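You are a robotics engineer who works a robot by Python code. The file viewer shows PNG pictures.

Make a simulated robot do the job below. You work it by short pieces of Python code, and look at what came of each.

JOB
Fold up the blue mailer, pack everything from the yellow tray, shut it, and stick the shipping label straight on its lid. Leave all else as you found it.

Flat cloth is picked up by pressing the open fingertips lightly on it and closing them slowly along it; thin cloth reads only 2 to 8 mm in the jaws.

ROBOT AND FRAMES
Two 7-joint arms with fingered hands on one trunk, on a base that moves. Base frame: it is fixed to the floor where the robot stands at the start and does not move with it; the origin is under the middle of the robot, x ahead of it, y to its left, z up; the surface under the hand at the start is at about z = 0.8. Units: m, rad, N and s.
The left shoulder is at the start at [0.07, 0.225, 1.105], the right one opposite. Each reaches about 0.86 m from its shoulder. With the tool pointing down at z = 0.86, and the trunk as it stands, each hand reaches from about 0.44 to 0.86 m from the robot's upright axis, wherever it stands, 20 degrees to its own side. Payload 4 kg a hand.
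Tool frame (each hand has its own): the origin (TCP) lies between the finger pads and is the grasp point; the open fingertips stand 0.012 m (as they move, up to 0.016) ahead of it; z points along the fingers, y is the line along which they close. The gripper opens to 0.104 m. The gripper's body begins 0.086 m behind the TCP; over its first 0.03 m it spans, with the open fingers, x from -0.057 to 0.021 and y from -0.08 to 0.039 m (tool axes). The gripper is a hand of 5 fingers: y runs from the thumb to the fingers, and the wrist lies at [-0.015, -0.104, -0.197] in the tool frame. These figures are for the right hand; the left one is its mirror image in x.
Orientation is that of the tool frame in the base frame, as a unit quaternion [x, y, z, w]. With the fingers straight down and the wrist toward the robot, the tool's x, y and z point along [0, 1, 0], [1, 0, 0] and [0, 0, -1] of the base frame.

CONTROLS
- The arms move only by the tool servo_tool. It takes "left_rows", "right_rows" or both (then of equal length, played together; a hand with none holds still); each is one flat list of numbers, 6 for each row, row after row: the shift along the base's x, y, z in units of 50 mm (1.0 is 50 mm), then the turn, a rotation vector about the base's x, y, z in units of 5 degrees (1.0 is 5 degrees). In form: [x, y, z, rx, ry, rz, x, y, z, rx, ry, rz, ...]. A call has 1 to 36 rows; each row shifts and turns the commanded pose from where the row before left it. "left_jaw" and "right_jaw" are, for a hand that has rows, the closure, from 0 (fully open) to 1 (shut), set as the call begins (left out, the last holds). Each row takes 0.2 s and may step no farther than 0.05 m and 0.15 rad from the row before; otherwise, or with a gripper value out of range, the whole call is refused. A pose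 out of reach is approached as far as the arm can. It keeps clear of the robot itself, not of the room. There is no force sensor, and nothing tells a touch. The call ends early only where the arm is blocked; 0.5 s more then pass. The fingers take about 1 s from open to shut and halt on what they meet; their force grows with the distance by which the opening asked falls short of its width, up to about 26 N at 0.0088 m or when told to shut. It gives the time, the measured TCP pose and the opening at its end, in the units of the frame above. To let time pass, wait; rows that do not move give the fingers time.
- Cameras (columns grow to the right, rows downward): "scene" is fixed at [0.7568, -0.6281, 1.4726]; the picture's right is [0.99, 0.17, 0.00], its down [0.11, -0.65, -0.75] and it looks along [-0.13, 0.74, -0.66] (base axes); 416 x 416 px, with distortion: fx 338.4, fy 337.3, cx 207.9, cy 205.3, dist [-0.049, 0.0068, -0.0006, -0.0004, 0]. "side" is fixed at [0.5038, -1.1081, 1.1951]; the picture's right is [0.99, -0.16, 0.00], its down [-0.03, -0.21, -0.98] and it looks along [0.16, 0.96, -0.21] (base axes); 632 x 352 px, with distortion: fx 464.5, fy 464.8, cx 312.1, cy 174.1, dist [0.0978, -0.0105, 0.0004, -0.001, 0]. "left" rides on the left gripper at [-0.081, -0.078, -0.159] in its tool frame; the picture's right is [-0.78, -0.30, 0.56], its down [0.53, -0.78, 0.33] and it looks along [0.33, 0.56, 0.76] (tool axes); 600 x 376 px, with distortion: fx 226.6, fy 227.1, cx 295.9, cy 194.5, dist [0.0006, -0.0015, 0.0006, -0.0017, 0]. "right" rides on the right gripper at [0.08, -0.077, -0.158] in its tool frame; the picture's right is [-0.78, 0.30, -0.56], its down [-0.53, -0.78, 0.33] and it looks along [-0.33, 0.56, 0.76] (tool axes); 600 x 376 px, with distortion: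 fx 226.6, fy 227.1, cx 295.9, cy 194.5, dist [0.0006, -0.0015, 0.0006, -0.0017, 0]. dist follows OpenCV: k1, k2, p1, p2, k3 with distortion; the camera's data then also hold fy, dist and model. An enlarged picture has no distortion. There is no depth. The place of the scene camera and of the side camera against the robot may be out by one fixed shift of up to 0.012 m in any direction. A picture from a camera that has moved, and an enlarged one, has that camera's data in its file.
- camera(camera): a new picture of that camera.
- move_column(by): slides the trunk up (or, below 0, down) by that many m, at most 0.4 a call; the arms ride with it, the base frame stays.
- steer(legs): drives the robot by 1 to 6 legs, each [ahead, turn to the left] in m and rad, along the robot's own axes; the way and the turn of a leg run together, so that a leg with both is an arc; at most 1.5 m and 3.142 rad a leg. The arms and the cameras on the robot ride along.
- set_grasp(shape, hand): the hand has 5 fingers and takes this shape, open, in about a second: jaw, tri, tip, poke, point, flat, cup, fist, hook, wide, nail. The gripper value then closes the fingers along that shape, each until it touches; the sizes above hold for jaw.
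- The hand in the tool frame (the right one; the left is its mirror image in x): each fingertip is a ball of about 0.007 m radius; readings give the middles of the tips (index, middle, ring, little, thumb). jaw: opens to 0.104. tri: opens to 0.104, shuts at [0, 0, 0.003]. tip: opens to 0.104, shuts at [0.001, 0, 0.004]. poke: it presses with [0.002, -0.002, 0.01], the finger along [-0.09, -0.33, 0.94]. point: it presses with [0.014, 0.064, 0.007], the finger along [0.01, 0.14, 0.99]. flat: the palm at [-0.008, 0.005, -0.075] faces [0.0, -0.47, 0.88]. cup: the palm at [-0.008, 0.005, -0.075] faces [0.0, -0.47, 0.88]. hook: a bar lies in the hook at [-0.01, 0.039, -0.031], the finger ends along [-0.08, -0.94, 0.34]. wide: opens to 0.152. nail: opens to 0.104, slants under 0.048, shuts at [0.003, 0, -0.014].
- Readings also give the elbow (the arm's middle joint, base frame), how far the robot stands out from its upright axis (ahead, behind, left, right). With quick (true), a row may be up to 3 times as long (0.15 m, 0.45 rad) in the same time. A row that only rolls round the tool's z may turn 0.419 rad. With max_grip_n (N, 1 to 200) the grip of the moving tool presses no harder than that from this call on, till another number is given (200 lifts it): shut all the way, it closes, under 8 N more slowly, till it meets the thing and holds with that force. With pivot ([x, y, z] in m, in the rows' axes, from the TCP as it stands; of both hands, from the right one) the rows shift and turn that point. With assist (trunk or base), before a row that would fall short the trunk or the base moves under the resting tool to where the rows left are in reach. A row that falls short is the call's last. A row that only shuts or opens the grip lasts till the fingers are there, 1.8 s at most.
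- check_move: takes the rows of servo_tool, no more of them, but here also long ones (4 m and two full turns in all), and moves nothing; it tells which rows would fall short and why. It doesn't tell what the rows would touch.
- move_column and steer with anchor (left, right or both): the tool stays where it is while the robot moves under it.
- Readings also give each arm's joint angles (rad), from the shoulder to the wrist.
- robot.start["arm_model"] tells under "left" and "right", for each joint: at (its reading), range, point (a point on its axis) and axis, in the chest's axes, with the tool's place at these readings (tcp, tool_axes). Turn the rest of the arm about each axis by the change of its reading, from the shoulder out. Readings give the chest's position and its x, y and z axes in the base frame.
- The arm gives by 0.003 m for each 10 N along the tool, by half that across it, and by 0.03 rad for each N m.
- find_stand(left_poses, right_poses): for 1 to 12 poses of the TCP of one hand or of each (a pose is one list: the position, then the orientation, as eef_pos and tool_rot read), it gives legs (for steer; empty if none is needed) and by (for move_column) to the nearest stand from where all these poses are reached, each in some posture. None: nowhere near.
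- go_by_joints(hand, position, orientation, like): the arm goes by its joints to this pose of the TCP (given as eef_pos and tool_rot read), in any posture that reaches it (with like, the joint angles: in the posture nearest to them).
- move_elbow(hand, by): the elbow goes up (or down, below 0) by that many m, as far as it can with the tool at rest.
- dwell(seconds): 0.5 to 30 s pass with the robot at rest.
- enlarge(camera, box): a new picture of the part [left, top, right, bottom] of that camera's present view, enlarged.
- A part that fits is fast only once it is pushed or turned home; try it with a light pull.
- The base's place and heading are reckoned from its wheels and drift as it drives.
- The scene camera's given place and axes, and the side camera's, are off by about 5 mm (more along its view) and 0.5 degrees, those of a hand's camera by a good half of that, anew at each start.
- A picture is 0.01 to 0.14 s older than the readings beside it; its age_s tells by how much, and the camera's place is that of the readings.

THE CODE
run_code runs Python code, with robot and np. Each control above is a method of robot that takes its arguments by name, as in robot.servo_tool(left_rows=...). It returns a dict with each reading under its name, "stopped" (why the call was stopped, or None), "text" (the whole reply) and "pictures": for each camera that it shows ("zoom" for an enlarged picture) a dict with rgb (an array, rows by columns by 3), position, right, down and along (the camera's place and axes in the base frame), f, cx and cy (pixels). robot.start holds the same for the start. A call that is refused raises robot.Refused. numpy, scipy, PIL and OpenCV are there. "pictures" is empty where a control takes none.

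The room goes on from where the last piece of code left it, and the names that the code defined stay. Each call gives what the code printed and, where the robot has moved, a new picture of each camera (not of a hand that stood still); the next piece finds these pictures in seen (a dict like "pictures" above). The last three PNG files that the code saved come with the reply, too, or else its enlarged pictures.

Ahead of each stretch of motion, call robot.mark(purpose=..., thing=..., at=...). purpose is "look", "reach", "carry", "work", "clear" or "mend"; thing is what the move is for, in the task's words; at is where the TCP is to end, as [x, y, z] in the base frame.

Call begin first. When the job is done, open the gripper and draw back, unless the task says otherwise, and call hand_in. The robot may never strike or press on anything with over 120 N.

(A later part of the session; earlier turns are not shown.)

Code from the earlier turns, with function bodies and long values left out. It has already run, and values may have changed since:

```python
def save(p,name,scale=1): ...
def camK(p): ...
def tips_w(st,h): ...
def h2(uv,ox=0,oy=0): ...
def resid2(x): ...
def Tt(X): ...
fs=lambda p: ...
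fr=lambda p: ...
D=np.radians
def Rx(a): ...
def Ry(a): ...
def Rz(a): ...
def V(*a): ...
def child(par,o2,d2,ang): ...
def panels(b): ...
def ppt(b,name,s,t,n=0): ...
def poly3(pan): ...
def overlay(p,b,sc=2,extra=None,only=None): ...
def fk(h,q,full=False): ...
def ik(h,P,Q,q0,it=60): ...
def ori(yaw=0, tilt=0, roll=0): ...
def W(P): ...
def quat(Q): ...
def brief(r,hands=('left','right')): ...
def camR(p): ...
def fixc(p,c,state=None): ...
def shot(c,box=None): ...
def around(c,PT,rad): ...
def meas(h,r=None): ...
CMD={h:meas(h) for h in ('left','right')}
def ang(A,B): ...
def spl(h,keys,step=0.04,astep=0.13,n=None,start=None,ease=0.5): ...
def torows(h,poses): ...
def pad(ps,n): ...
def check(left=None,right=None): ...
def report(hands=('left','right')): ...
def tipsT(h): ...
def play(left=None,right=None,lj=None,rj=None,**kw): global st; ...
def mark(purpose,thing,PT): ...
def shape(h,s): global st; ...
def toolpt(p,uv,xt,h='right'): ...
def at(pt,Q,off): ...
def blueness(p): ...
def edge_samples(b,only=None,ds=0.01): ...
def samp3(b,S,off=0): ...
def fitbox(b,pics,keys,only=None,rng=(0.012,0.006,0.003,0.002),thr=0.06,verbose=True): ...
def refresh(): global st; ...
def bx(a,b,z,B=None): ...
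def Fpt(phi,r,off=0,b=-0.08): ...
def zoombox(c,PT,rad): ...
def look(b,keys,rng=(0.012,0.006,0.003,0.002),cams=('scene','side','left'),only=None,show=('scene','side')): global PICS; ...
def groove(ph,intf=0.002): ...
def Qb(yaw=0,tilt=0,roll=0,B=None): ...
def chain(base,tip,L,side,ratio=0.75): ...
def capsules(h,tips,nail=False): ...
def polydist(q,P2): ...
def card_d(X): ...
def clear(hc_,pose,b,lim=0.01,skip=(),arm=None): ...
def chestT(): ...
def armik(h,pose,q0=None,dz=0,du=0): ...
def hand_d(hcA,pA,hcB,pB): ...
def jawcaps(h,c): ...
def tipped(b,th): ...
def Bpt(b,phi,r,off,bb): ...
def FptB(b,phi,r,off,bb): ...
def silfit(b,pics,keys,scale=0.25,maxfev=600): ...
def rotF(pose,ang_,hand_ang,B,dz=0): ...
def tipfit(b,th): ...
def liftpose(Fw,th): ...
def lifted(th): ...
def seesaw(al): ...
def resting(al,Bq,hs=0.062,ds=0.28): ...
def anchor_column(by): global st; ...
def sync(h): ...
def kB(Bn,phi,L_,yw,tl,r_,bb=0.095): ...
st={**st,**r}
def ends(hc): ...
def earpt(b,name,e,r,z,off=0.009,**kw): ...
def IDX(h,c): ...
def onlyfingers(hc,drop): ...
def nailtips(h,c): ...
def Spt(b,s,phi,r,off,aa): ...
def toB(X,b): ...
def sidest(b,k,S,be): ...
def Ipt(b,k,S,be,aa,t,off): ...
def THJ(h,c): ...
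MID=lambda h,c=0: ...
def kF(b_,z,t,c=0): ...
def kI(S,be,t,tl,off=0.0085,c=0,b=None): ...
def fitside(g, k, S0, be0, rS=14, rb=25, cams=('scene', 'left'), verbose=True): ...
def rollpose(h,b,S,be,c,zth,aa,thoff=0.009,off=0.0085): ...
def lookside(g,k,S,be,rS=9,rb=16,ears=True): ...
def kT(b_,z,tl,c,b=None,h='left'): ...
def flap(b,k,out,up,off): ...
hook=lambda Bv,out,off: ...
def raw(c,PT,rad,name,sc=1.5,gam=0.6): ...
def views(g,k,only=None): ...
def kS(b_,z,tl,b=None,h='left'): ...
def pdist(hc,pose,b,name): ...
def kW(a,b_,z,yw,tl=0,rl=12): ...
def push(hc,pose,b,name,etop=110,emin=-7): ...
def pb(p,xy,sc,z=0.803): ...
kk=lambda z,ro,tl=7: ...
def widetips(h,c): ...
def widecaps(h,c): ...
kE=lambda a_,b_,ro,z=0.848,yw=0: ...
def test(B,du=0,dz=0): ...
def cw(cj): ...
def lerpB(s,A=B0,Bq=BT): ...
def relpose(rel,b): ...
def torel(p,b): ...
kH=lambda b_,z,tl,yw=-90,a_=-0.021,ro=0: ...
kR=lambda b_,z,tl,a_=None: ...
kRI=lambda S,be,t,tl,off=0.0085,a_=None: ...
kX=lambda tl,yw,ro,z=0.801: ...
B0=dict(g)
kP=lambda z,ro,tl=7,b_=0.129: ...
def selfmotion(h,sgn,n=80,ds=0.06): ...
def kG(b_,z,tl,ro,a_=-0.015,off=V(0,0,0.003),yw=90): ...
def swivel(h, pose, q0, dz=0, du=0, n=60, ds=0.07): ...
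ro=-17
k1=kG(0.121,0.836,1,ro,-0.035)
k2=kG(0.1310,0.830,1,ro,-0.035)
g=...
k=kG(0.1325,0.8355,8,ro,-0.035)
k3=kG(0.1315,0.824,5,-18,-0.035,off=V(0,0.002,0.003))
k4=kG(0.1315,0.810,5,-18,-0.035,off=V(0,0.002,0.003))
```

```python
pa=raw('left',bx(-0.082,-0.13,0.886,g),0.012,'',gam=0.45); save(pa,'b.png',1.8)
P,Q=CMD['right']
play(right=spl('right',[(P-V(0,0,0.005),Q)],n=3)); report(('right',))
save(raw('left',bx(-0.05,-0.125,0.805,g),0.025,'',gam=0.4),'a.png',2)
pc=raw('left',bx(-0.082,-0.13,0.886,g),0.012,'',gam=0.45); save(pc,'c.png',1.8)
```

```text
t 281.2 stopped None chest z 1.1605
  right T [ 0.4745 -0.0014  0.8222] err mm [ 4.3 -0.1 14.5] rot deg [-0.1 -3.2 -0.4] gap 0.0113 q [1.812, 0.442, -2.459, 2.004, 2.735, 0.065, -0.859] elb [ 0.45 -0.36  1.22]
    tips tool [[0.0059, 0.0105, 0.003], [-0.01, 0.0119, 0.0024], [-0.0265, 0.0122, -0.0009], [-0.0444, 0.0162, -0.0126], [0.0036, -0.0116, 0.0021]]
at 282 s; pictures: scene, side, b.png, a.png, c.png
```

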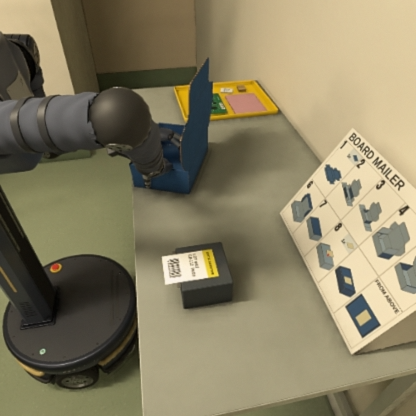

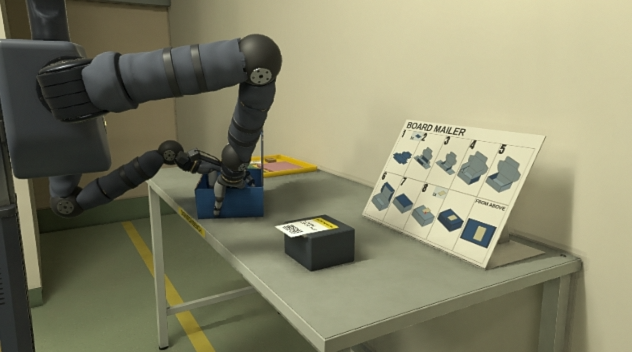

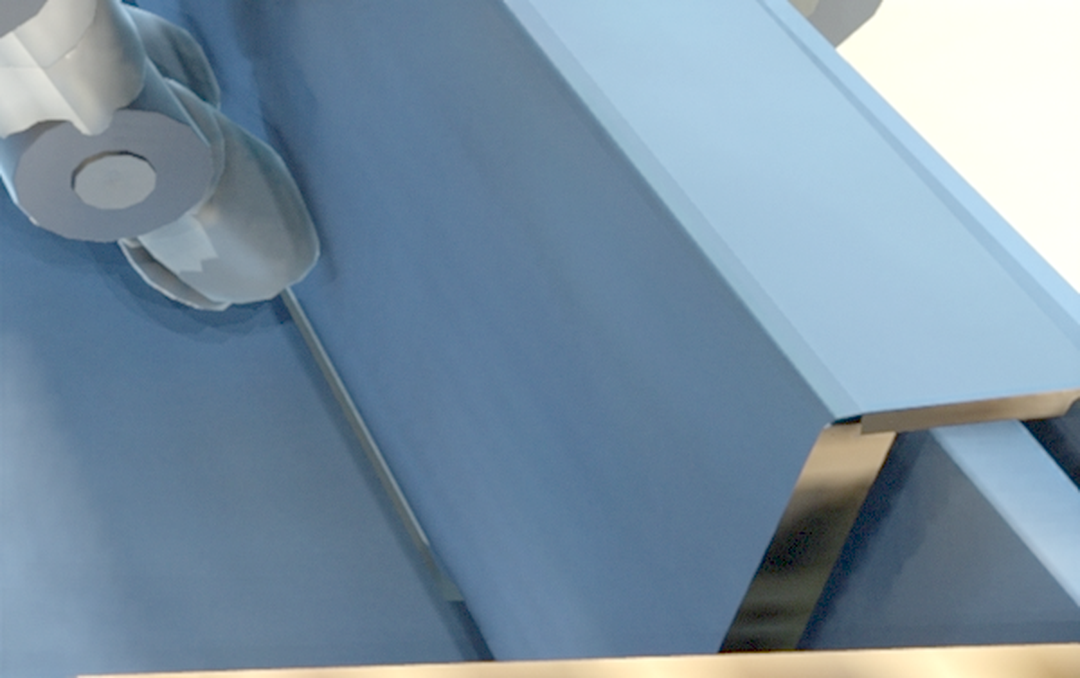

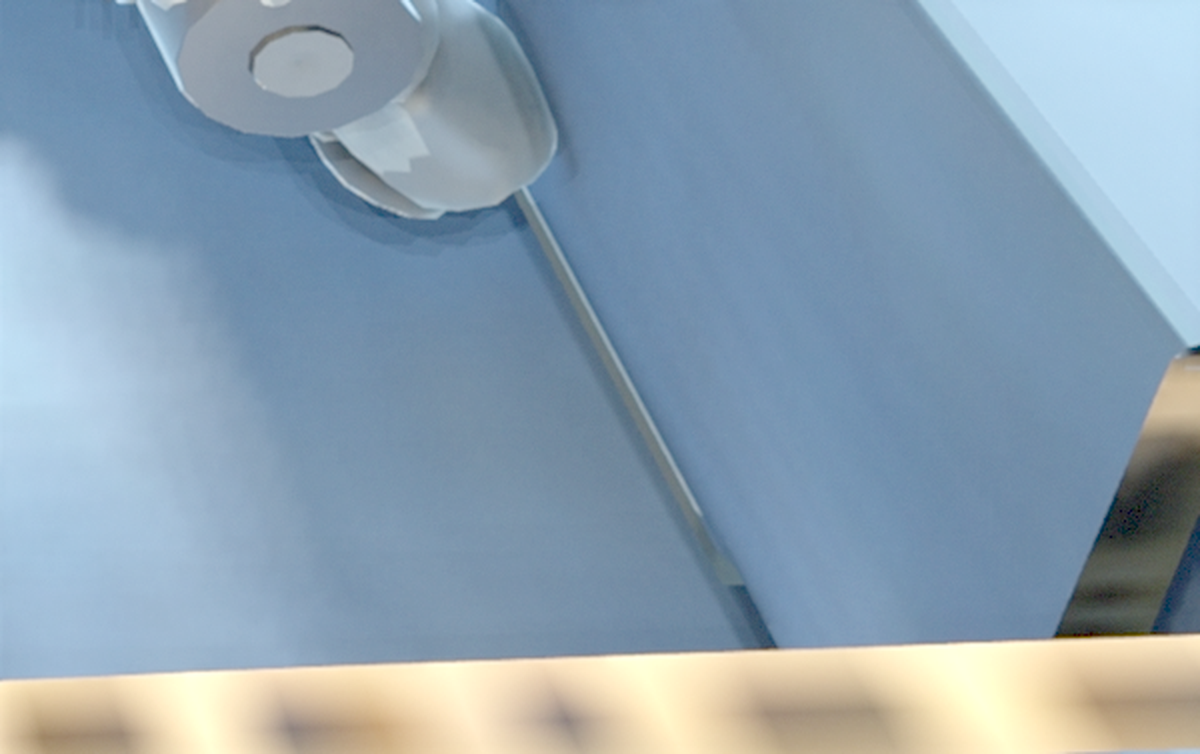

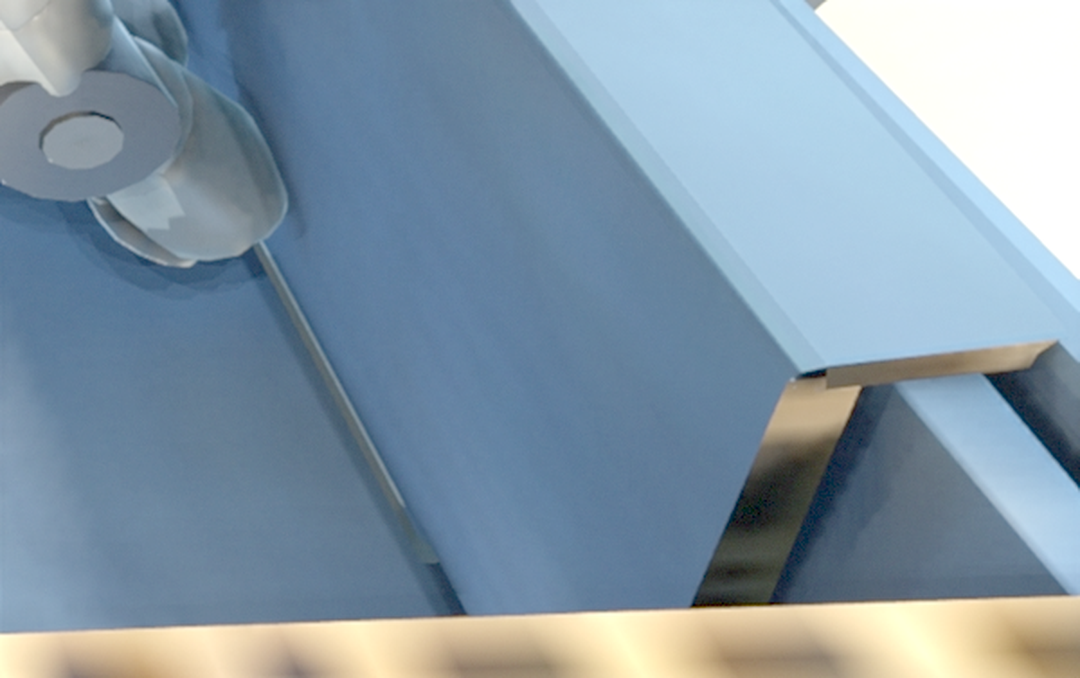

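```python
k=kG(0.1315,0.829,4,-18,-0.035,off=V(0,0,0.003))
mark('clear','right inner wall: check that the tabs hold',k[0])
play(right=spl('right',[k],n=3),rj=cw(0.78)); report()
print(np.round([toB(x,B0) for x in tipsT('right')],4))
g=dict(sidest(B0,'R',90,180))
g=look(g,['u','v','yaw','F','B','L'],cams=('scene','side','left','right'),show=(),rng=(0.006,0.003,0.002),only=('F','B','L','T','dR','dL','SL','SR'))
save(raw('left',bx(-0.045,-0.125,0.805,g),0.025,'',gam=0.4),'a.png',2)
save(raw('left',bx(-0.082,-0.13,0.886,g),0.012,'',gam=0.45),'b.png',1.8)
save(shot('scene',[275,115,416,360]),'c.png',2.6)
```

```text
t 282.8 stopped None chest z 1.1603
  left T [0.56   0.0858 0.8353] err mm [-3.  -0.2  7.5] rot deg [ 0.3  1.  -0.1] gap 0.0925 q [-0.098, 0.152, -0.318, 2.229, 0.063, -1.014, 0.267] elb [0.14 0.27 0.83]
    tips tool [[-0.0059, 0.0589, 0.0033], [0.0092, 0.0587, 0.0042], [0.0284, 0.06, 0.0002], [0.0429, 0.0569, -0.0191], [-0.0012, -0.0552, 0.0007]]
  right T [0.47   0.001  0.8336] err mm [-1.1  0.5  1.8] rot deg [ 0.7 -0.6 -0.6] gap 0.0221 q [1.843, 0.442, -2.452, 2.007, 2.752, 0.005, -0.817] elb [ 0.45 -0.36  1.23]
    tips tool [[0.0064, 0.0174, 0.0026], [-0.0105, 0.0178, 0.0031], [-0.0272, 0.018, -0.0012], [-0.0432, 0.0198, -0.013], [0.0012, -0.0174, 0.0028]]
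[[-0.0416 -0.1141  0.8345]
 [-0.0256 -0.1137  0.8289]
 [-0.0084 -0.114   0.8279]
 [ 0.0105 -0.1133  0.8344]
 [-0.0378 -0.1488  0.8299]]
{'u': 0.5572, 'v': 0.1059, 'yaw': -23.3, 'F': 87.2, 'B': 89.4, 'L': -1.0} n 359 med |r| mm 0.64
at 285 s; pictures: scene, right, side, a.png, b.png, c.png
```

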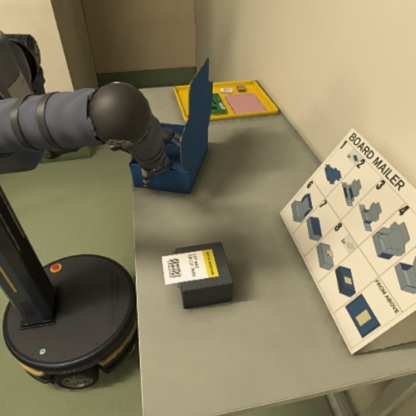

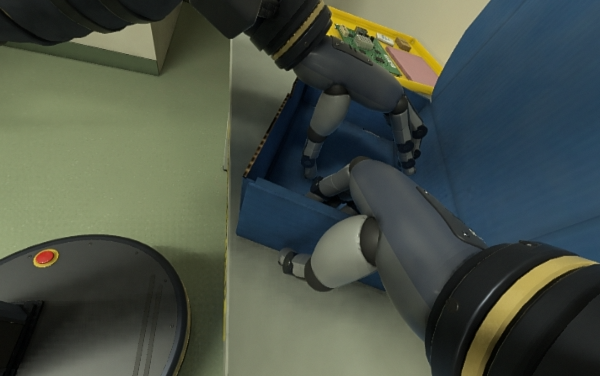

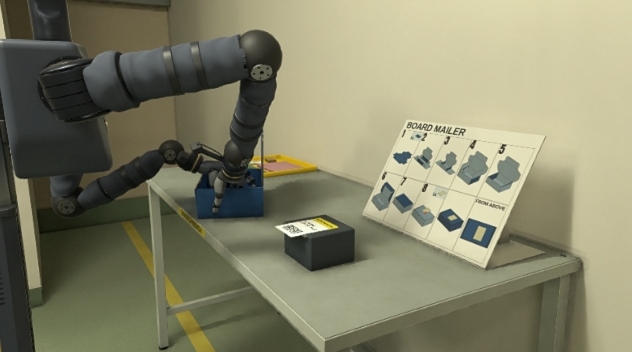

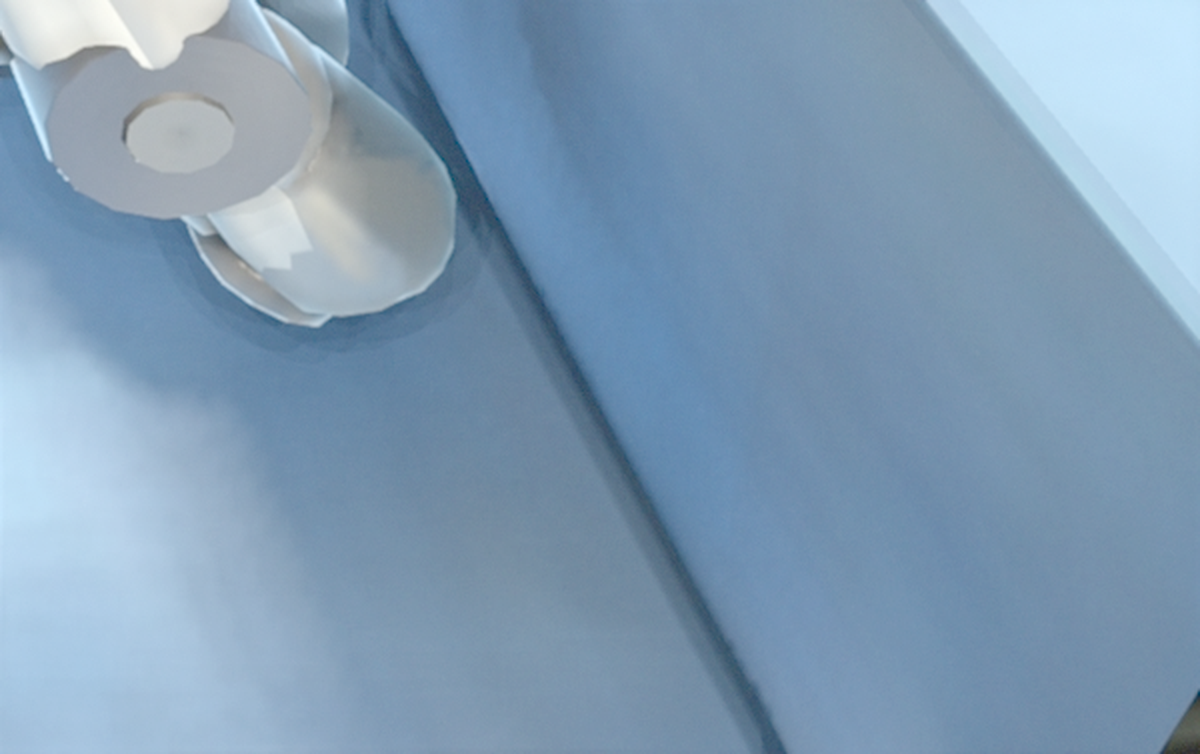

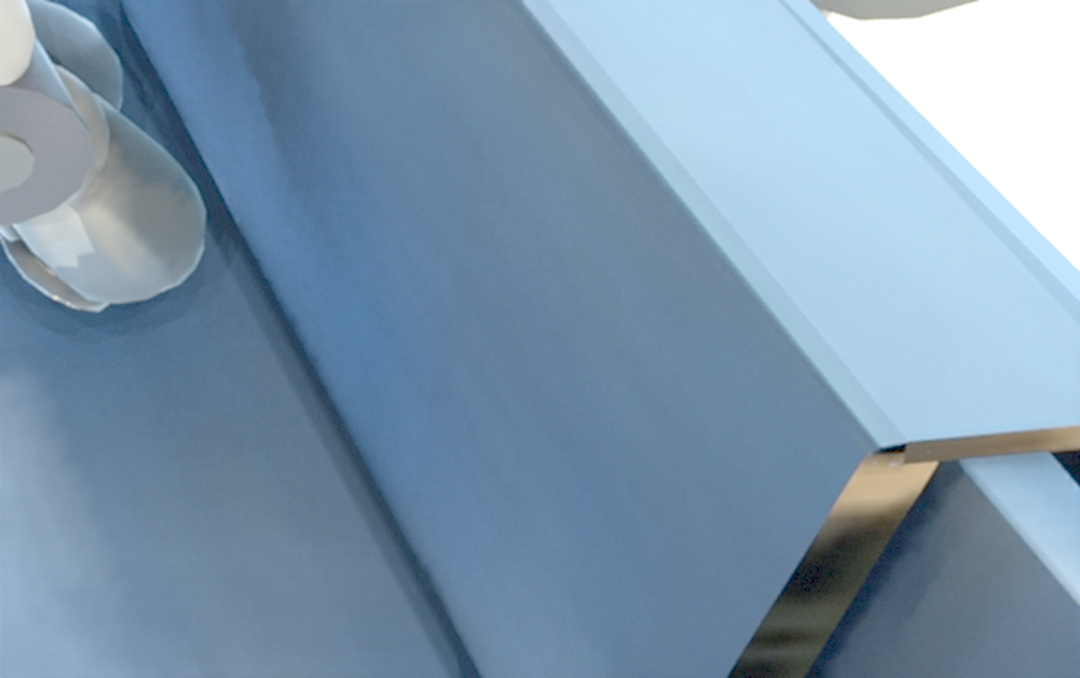

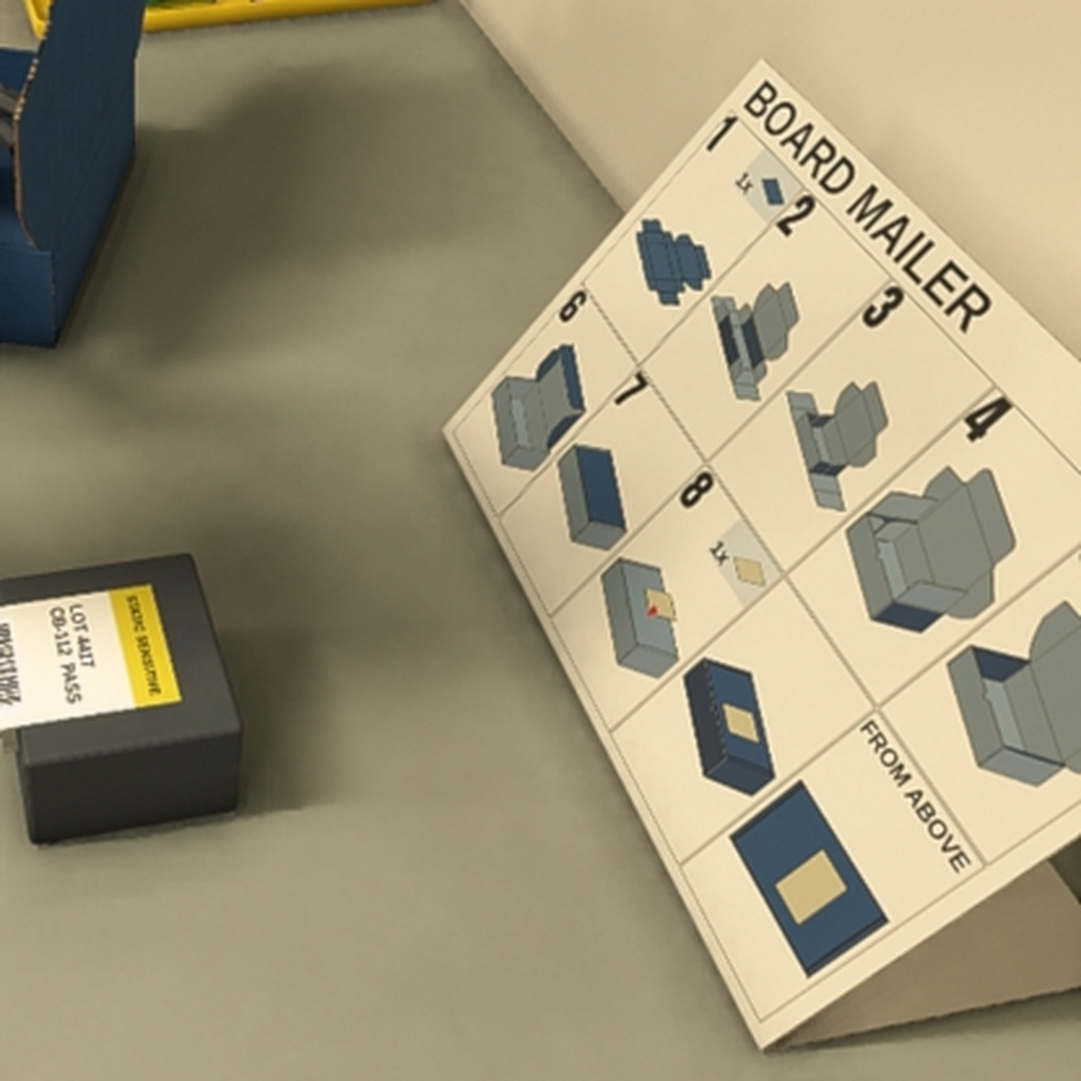

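```python
p1=raw('left',bx(-0.045,-0.125,0.805,g),0.025,'',gam=0.4); save(p1,'a.png',2)
print(toB(Tt(p1['position']),g))
for xy in ((388,0),(560,335),(787,750)): print('foot',pb(p1,xy,2,0.8042))
for xy in ((905,0),(1200,345)): print('top',pb(p1,xy,2,0.8855))
p2=raw('left',bx(0.05,-0.125,0.81,g),0.04,'',gam=0.4); save(p2,'b.png',2)
p3=raw('right',bx(-0.045,0.125,0.81,g),0.04,'',gam=0.4); save(p3,'c.png',2)
```

```text
[-0.11196176 -0.0997106   0.9606    ]
foot [ -13.8 -124.5  804.2]
foot [ -41.5 -124.2  804.2]
foot [ -66.5 -124.6  804.2]
top [ -68.4 -125.8  885.5]
top [ -80.5 -126.2  885.5]
at 288 s; pictures: a.png, b.png, c.png
```

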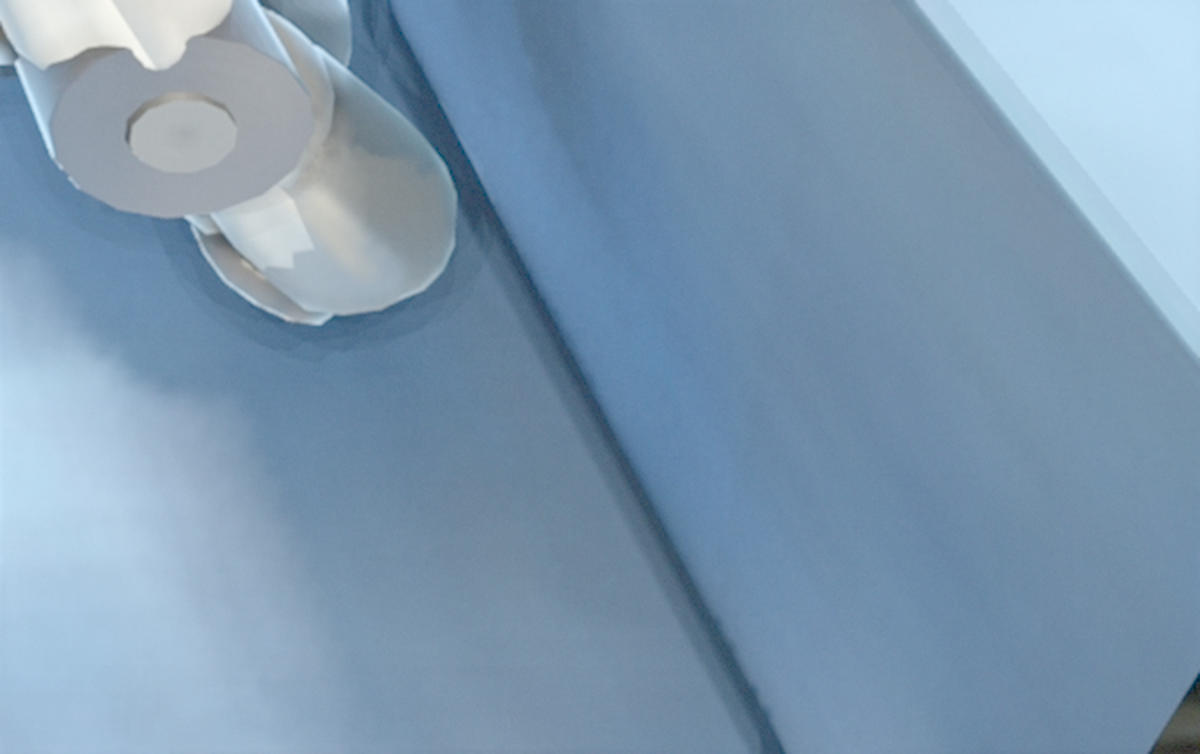

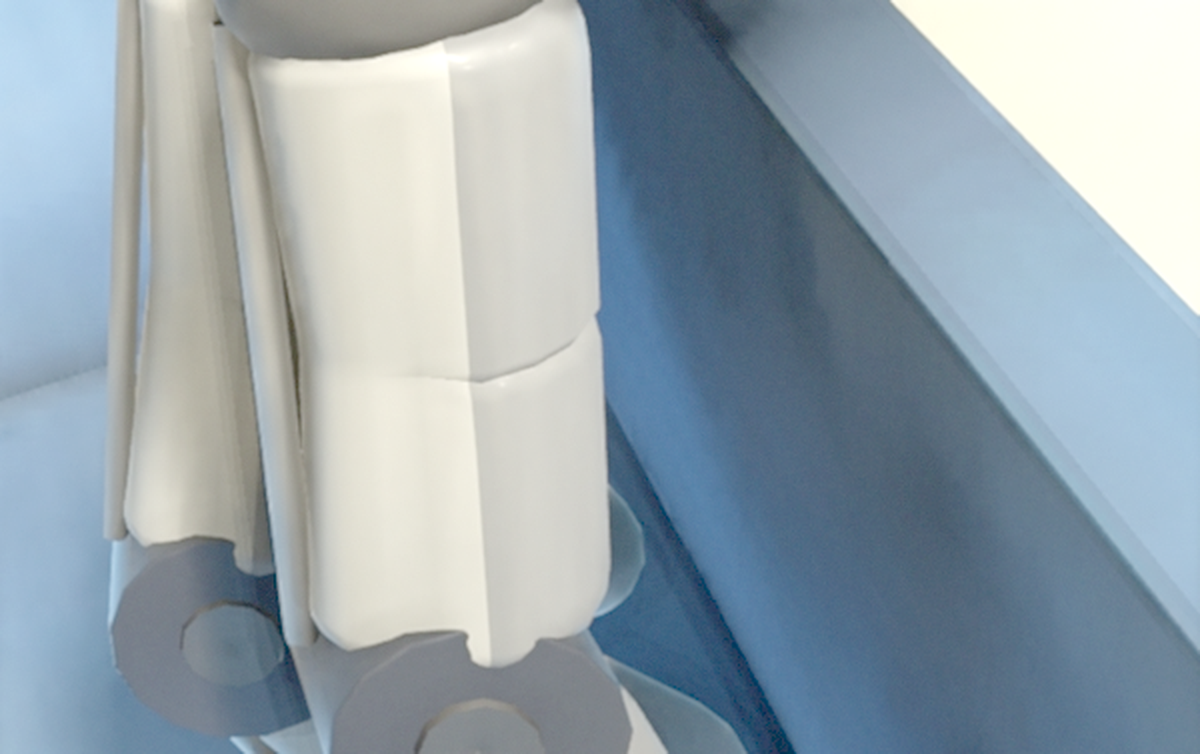

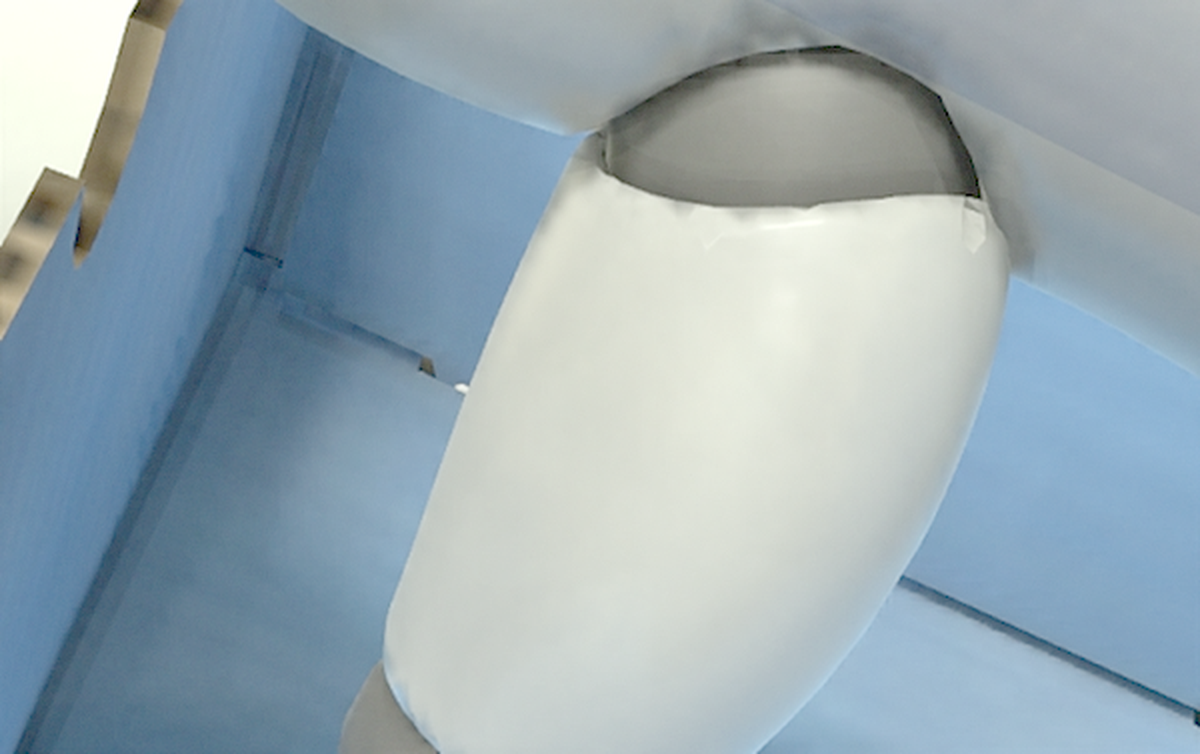

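```python
pt=raw('scene',V(0.84,0.56,0.82),0.21,'',gam=0.8); save(pt,'a.png',2.6)
pu=raw('side',V(0.84,0.56,0.82),0.13,'',gam=0.8); save(pu,'b.png',2.2)
pv=raw('right',V(0.84,0.56,0.82),0.15,'',gam=0.8); save(pv,'c.png',2.2)
```

```text
at 291 s; pictures: a.png, b.png, c.png
```

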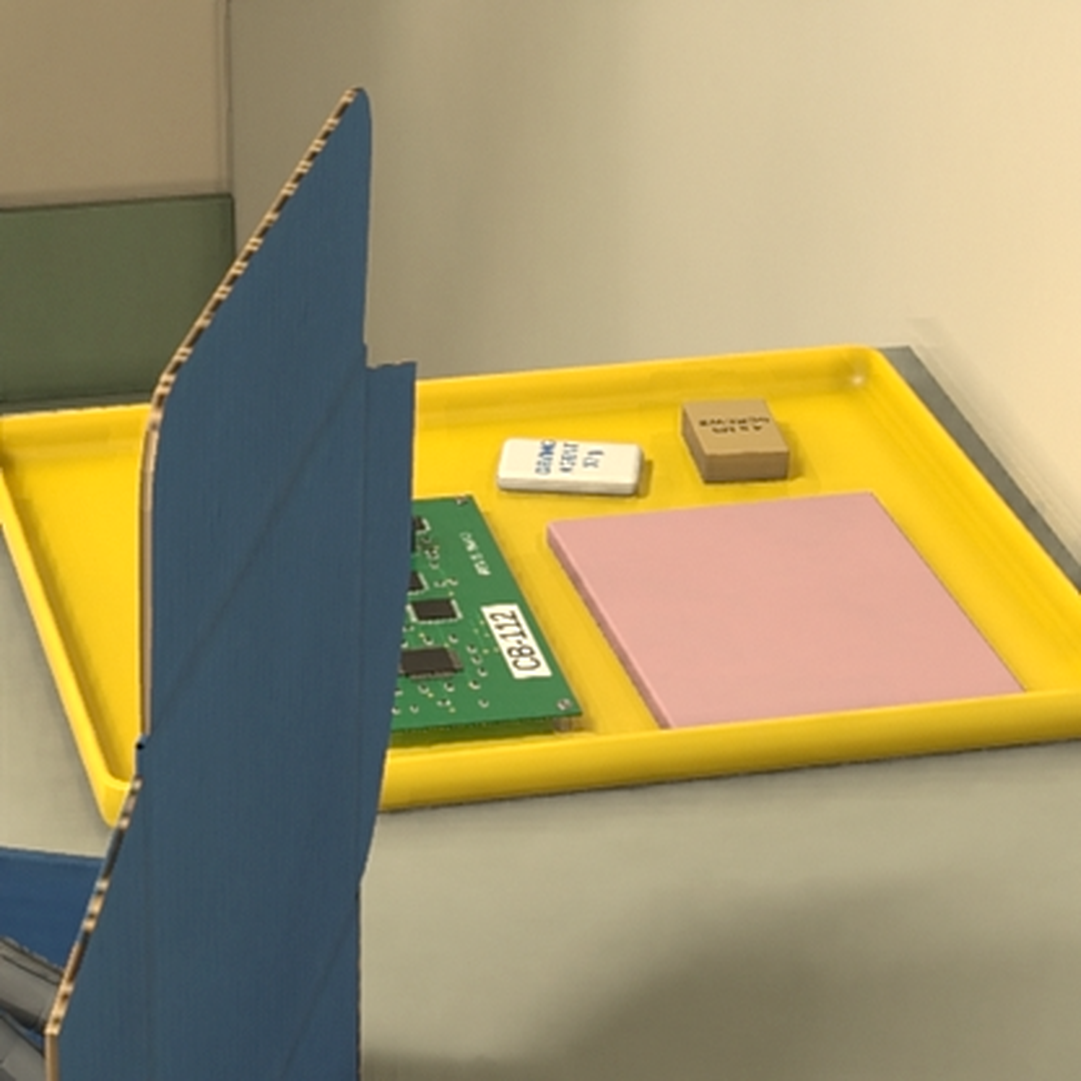

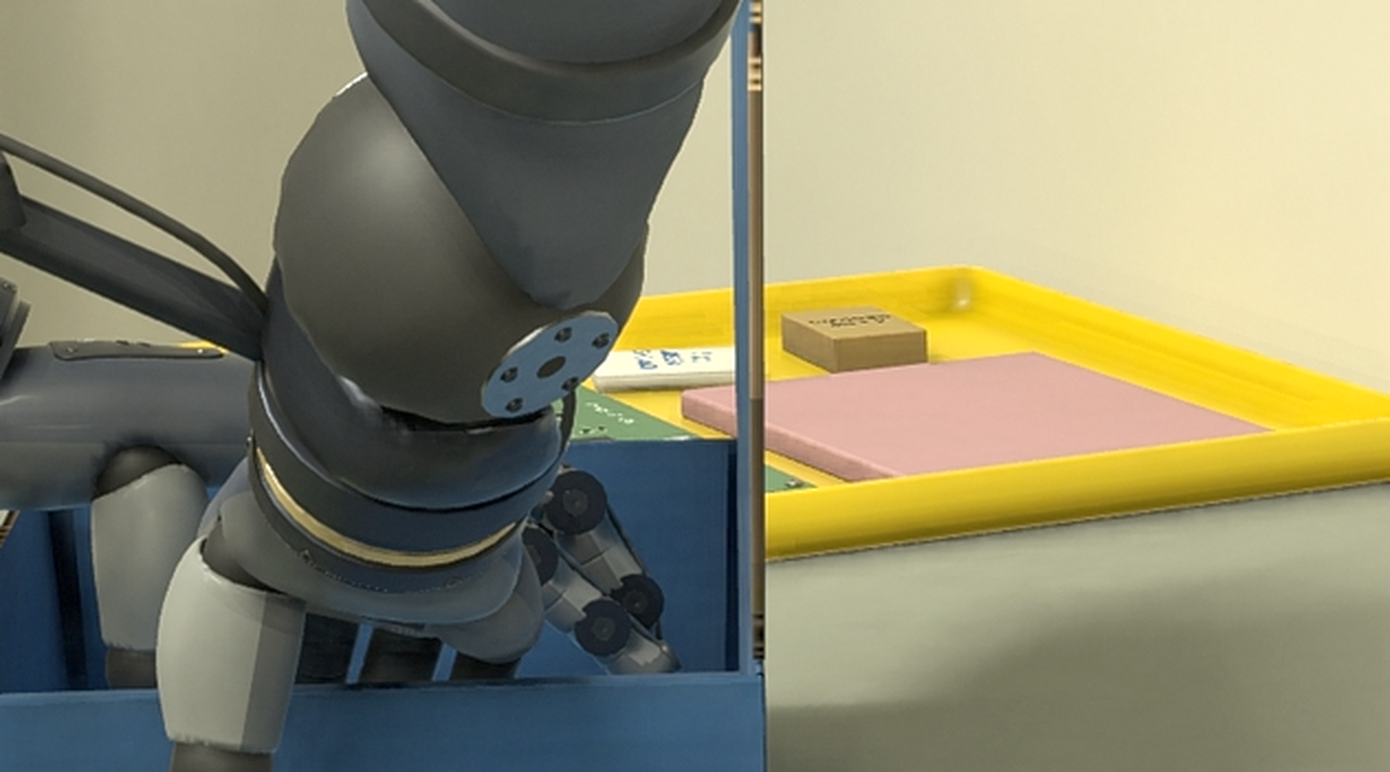

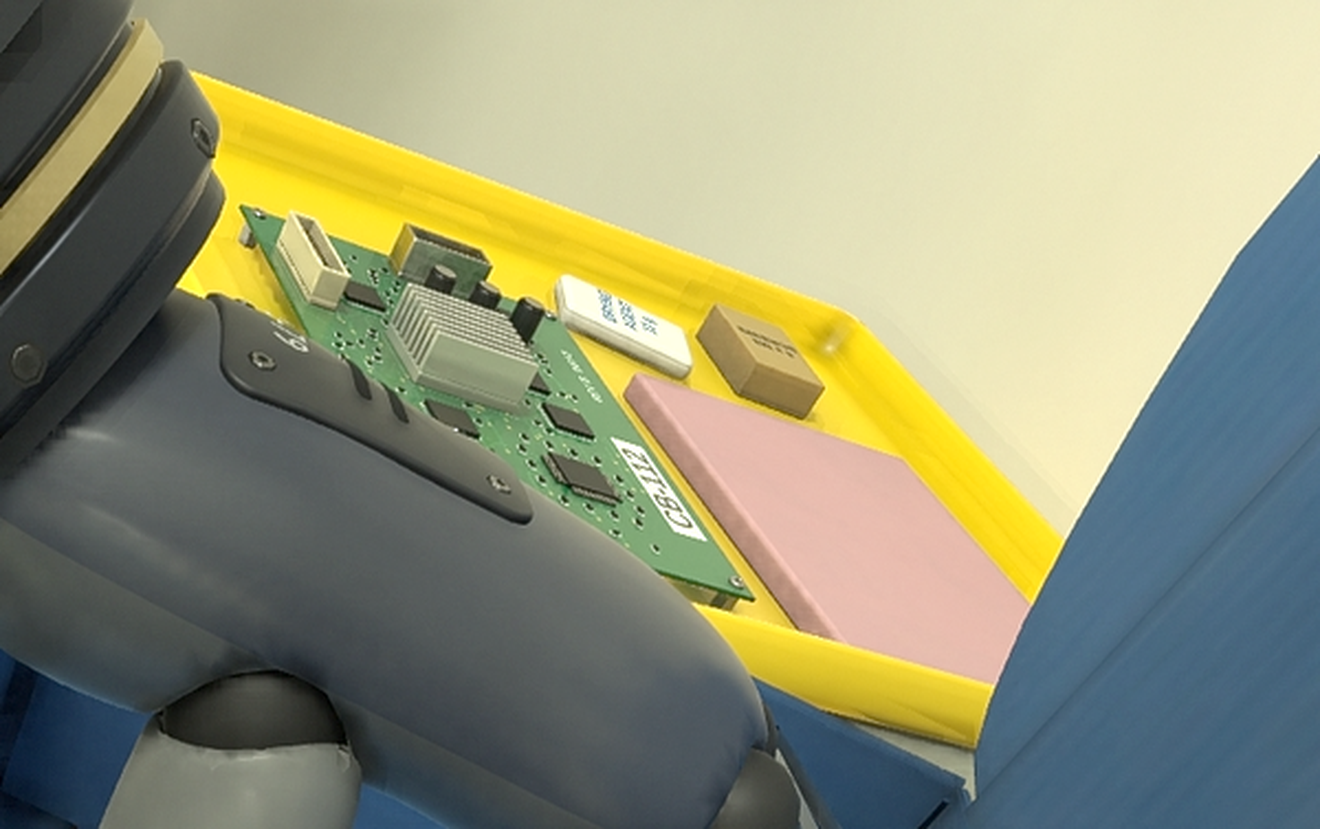

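```python
B0=dict(g); ea=Rz(D(B0['yaw']))@V(1,0,0); eb=Rz(D(B0['yaw']))@V(0,1,0)
kGL=lambda b_,z,tl,ro,a_=-0.035,yw=-90,off=V(0,0.002,0.003): at(bx(a_,b_,z,B0),Qb(yw,tl,ro,B0),off)
P,Q=CMD['left']; print(toB(P,B0))
Lk=[(P+V(0,0,0.028)-0.006*ea+0.006*eb,Qb(4,22,-8,B0)),kGL(0.04,0.895,12,-6,-0.012,-28),kGL(0.10,0.912,6,-10,-0.028,-66),kGL(0.130,0.895,5,-15,-0.035,-88),kGL(0.1305,0.86,6,-18),kGL(0.1305,0.828,8,-18)]
Lp=spl('left',Lk,step=0.035,astep=0.135)
RC=capsules('right',st['right_fingertips']); RP=meas('right'); LH=jawcaps('left',0.55); q=None
for p in Lp:
    q,e,arm=armik('left',p,q); print(np.round(toB(p[0],B0),3),clear(LH,p,B0,0.009,skip=('table','eFL','eBL'),arm=arm),hand_d(LH,p,RC,RP),np.round(q[[3,4,5]],2))
print(clear(jawcaps('left',0.93),kGL(0.1305,0.822,8,-18),B0,0.008,skip=('table','eFL','eBL')))
check(left=Lp+[kGL(0.1305,0.815,8,-18),kGL(0.1305,0.805,8,-18)])
```

```text
[ 0.01328961 -0.01589864  0.82775694]
[ 0.009 -0.012  0.85 ] [] th1/mid0 53 [ 2.26  0.16 -1.06]
[ 0.005 -0.005  0.863] [] th1/mid0 63 [ 2.27  0.32 -1.08]
[0.002 0.003 0.873] [] th2/mid0 76 [ 2.25  0.51 -1.05]
[-0.002  0.013  0.882] [] idx2/ring_f0 85 [ 2.22  0.72 -0.99]
[-0.007  0.024  0.889] [] idx2/mid0 92 [ 2.18  0.94 -0.93]
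[-0.011  0.035  0.894] [] idx2/mid0 98 [ 2.12  1.17 -0.91]
[-0.016  0.046  0.899] [] idx2/mid0 105 [ 2.04  1.38 -0.94]
[-0.019  0.057  0.904] [] idx2/mid0 113 [ 1.96  1.56 -1.02]
[-0.022  0.069  0.908] [] idx2/mid0 123 [ 1.86  1.69 -1.14]
[-0.024  0.081  0.912] [] idx2/mid0 132 [ 1.77  1.79 -1.25]
[-0.026  0.092  0.914] [] idx2/mid0 142 [ 1.66  1.87 -1.35]
[-0.029  0.103  0.915] [] mid1/mid0 151 [ 1.57  1.95 -1.44]
[-0.031  0.114  0.913] [] mid1/mid0 157 [ 1.46  2.01 -1.53]
[-0.033  0.125  0.908] [] mid1/mid0 163 [ 1.36  2.06 -1.61]
[-0.034  0.132  0.901] [] mid1/mid0 165 [ 1.26  2.1  -1.68]
[-0.034  0.133  0.883] [] mid1/mid0 162 [ 1.18  2.1  -1.71]
[-0.034  0.133  0.854] [] mid0/mid0 157 [ 1.1   2.08 -1.72]
[-0.034  0.133  0.831] ['SL/palm 3', 'SL/lit0 6', 'bL/palm 1', 'bL/lit0 1', 'IL/palm 1', 'IL/lit0 1'] mid0/mid0 156 [ 1.04  2.06 -1.72]
['floor/ring_f2 8', 'SL/palm -3', 'SL/th2 2', 'bL/palm -5', 'bL/lit0 -4', 'IL/palm -5', 'IL/lit0 -4']
check(20 rows): every row is in reach
at 293 s; pictures: scene, side
```

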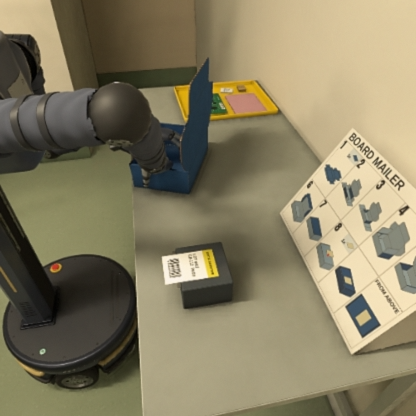

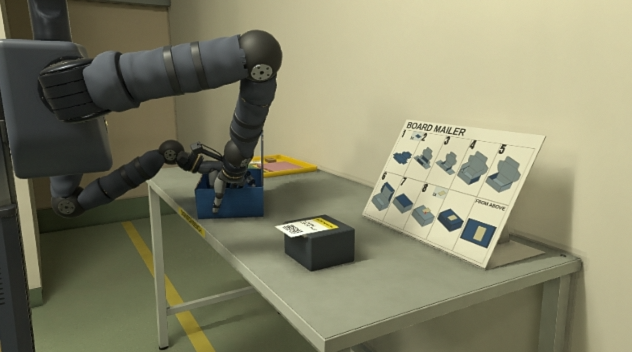

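```python
mark('reach','left inner wall of the mailer',Lp[-1][0])
play(left=Lp[:1]); play(left=Lp[1:-1]+[kGL(0.1305,0.831,8,-18)],lj=0.55,max_grip_n=9)
save(raw('right',bx(-0.03,0.125,0.81,g),0.045,'',gam=0.45),'a.png',2)
mark('work','left inner wall: press its top fully home',kGL(0.1305,0.808,8,-18)[0])
play(left=[kGL(0.1305,0.829,8,-18)]*2+spl('left',[kGL(0.1305,0.8075,8,-18)],start=kGL(0.1305,0.829,8,-18),n=5),lj=1.0,max_grip_n=9)
report(); print(np.round([toB(x,B0) for x in tipsT('left')],4))
save(raw('right',bx(-0.03,0.125,0.81,g),0.045,'',gam=0.45),'b.png',2)
save(raw('right',bx(0.05,0.125,0.81,g),0.03,'',gam=0.45),'c.png',2)
```

```text
t 299.7 stopped None chest z 1.1608
  left T [0.5796 0.2366 0.8234] err mm [ 1.2 -4.9 13.3] rot deg [-1.6 -2.7  0.1] gap 0.0052 q [0.967, 0.616, -0.934, 1.049, 1.815, -1.82, -1.497] elb [0.39 0.41 1.01]
    tips tool [[-0.006, 0.0106, 0.0035], [0.0107, 0.0095, 0.004], [0.0276, 0.0094, 0.0013], [0.0426, 0.0324, -0.0123], [-0.0012, -0.0122, 0.0032]]
  right T [ 4.700e-01 -4.000e-04  8.322e-01] err mm [-1.1 -1.   0.4] rot deg [ 0.7 -0.5 -0.5] gap 0.0223 q [1.838, 0.442, -2.452, 2.004, 2.751, 0.003, -0.819] elb [ 0.46 -0.35  1.22]
    tips tool [[0.0061, 0.0175, 0.003], [-0.0108, 0.0179, 0.0045], [-0.0263, 0.0183, -0.0001], [-0.0432, 0.0198, -0.013], [0.0015, -0.0193, 0.0031]]
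[[-0.0374  0.1179  0.8231]
 [-0.0214  0.1189  0.8182]
 [-0.0044  0.1194  0.8164]
 [ 0.0144  0.0987  0.8288]
 [-0.0335  0.1405  0.8189]]
at 300 s; pictures: scene, left, side, a.png, b.png, c.png
```

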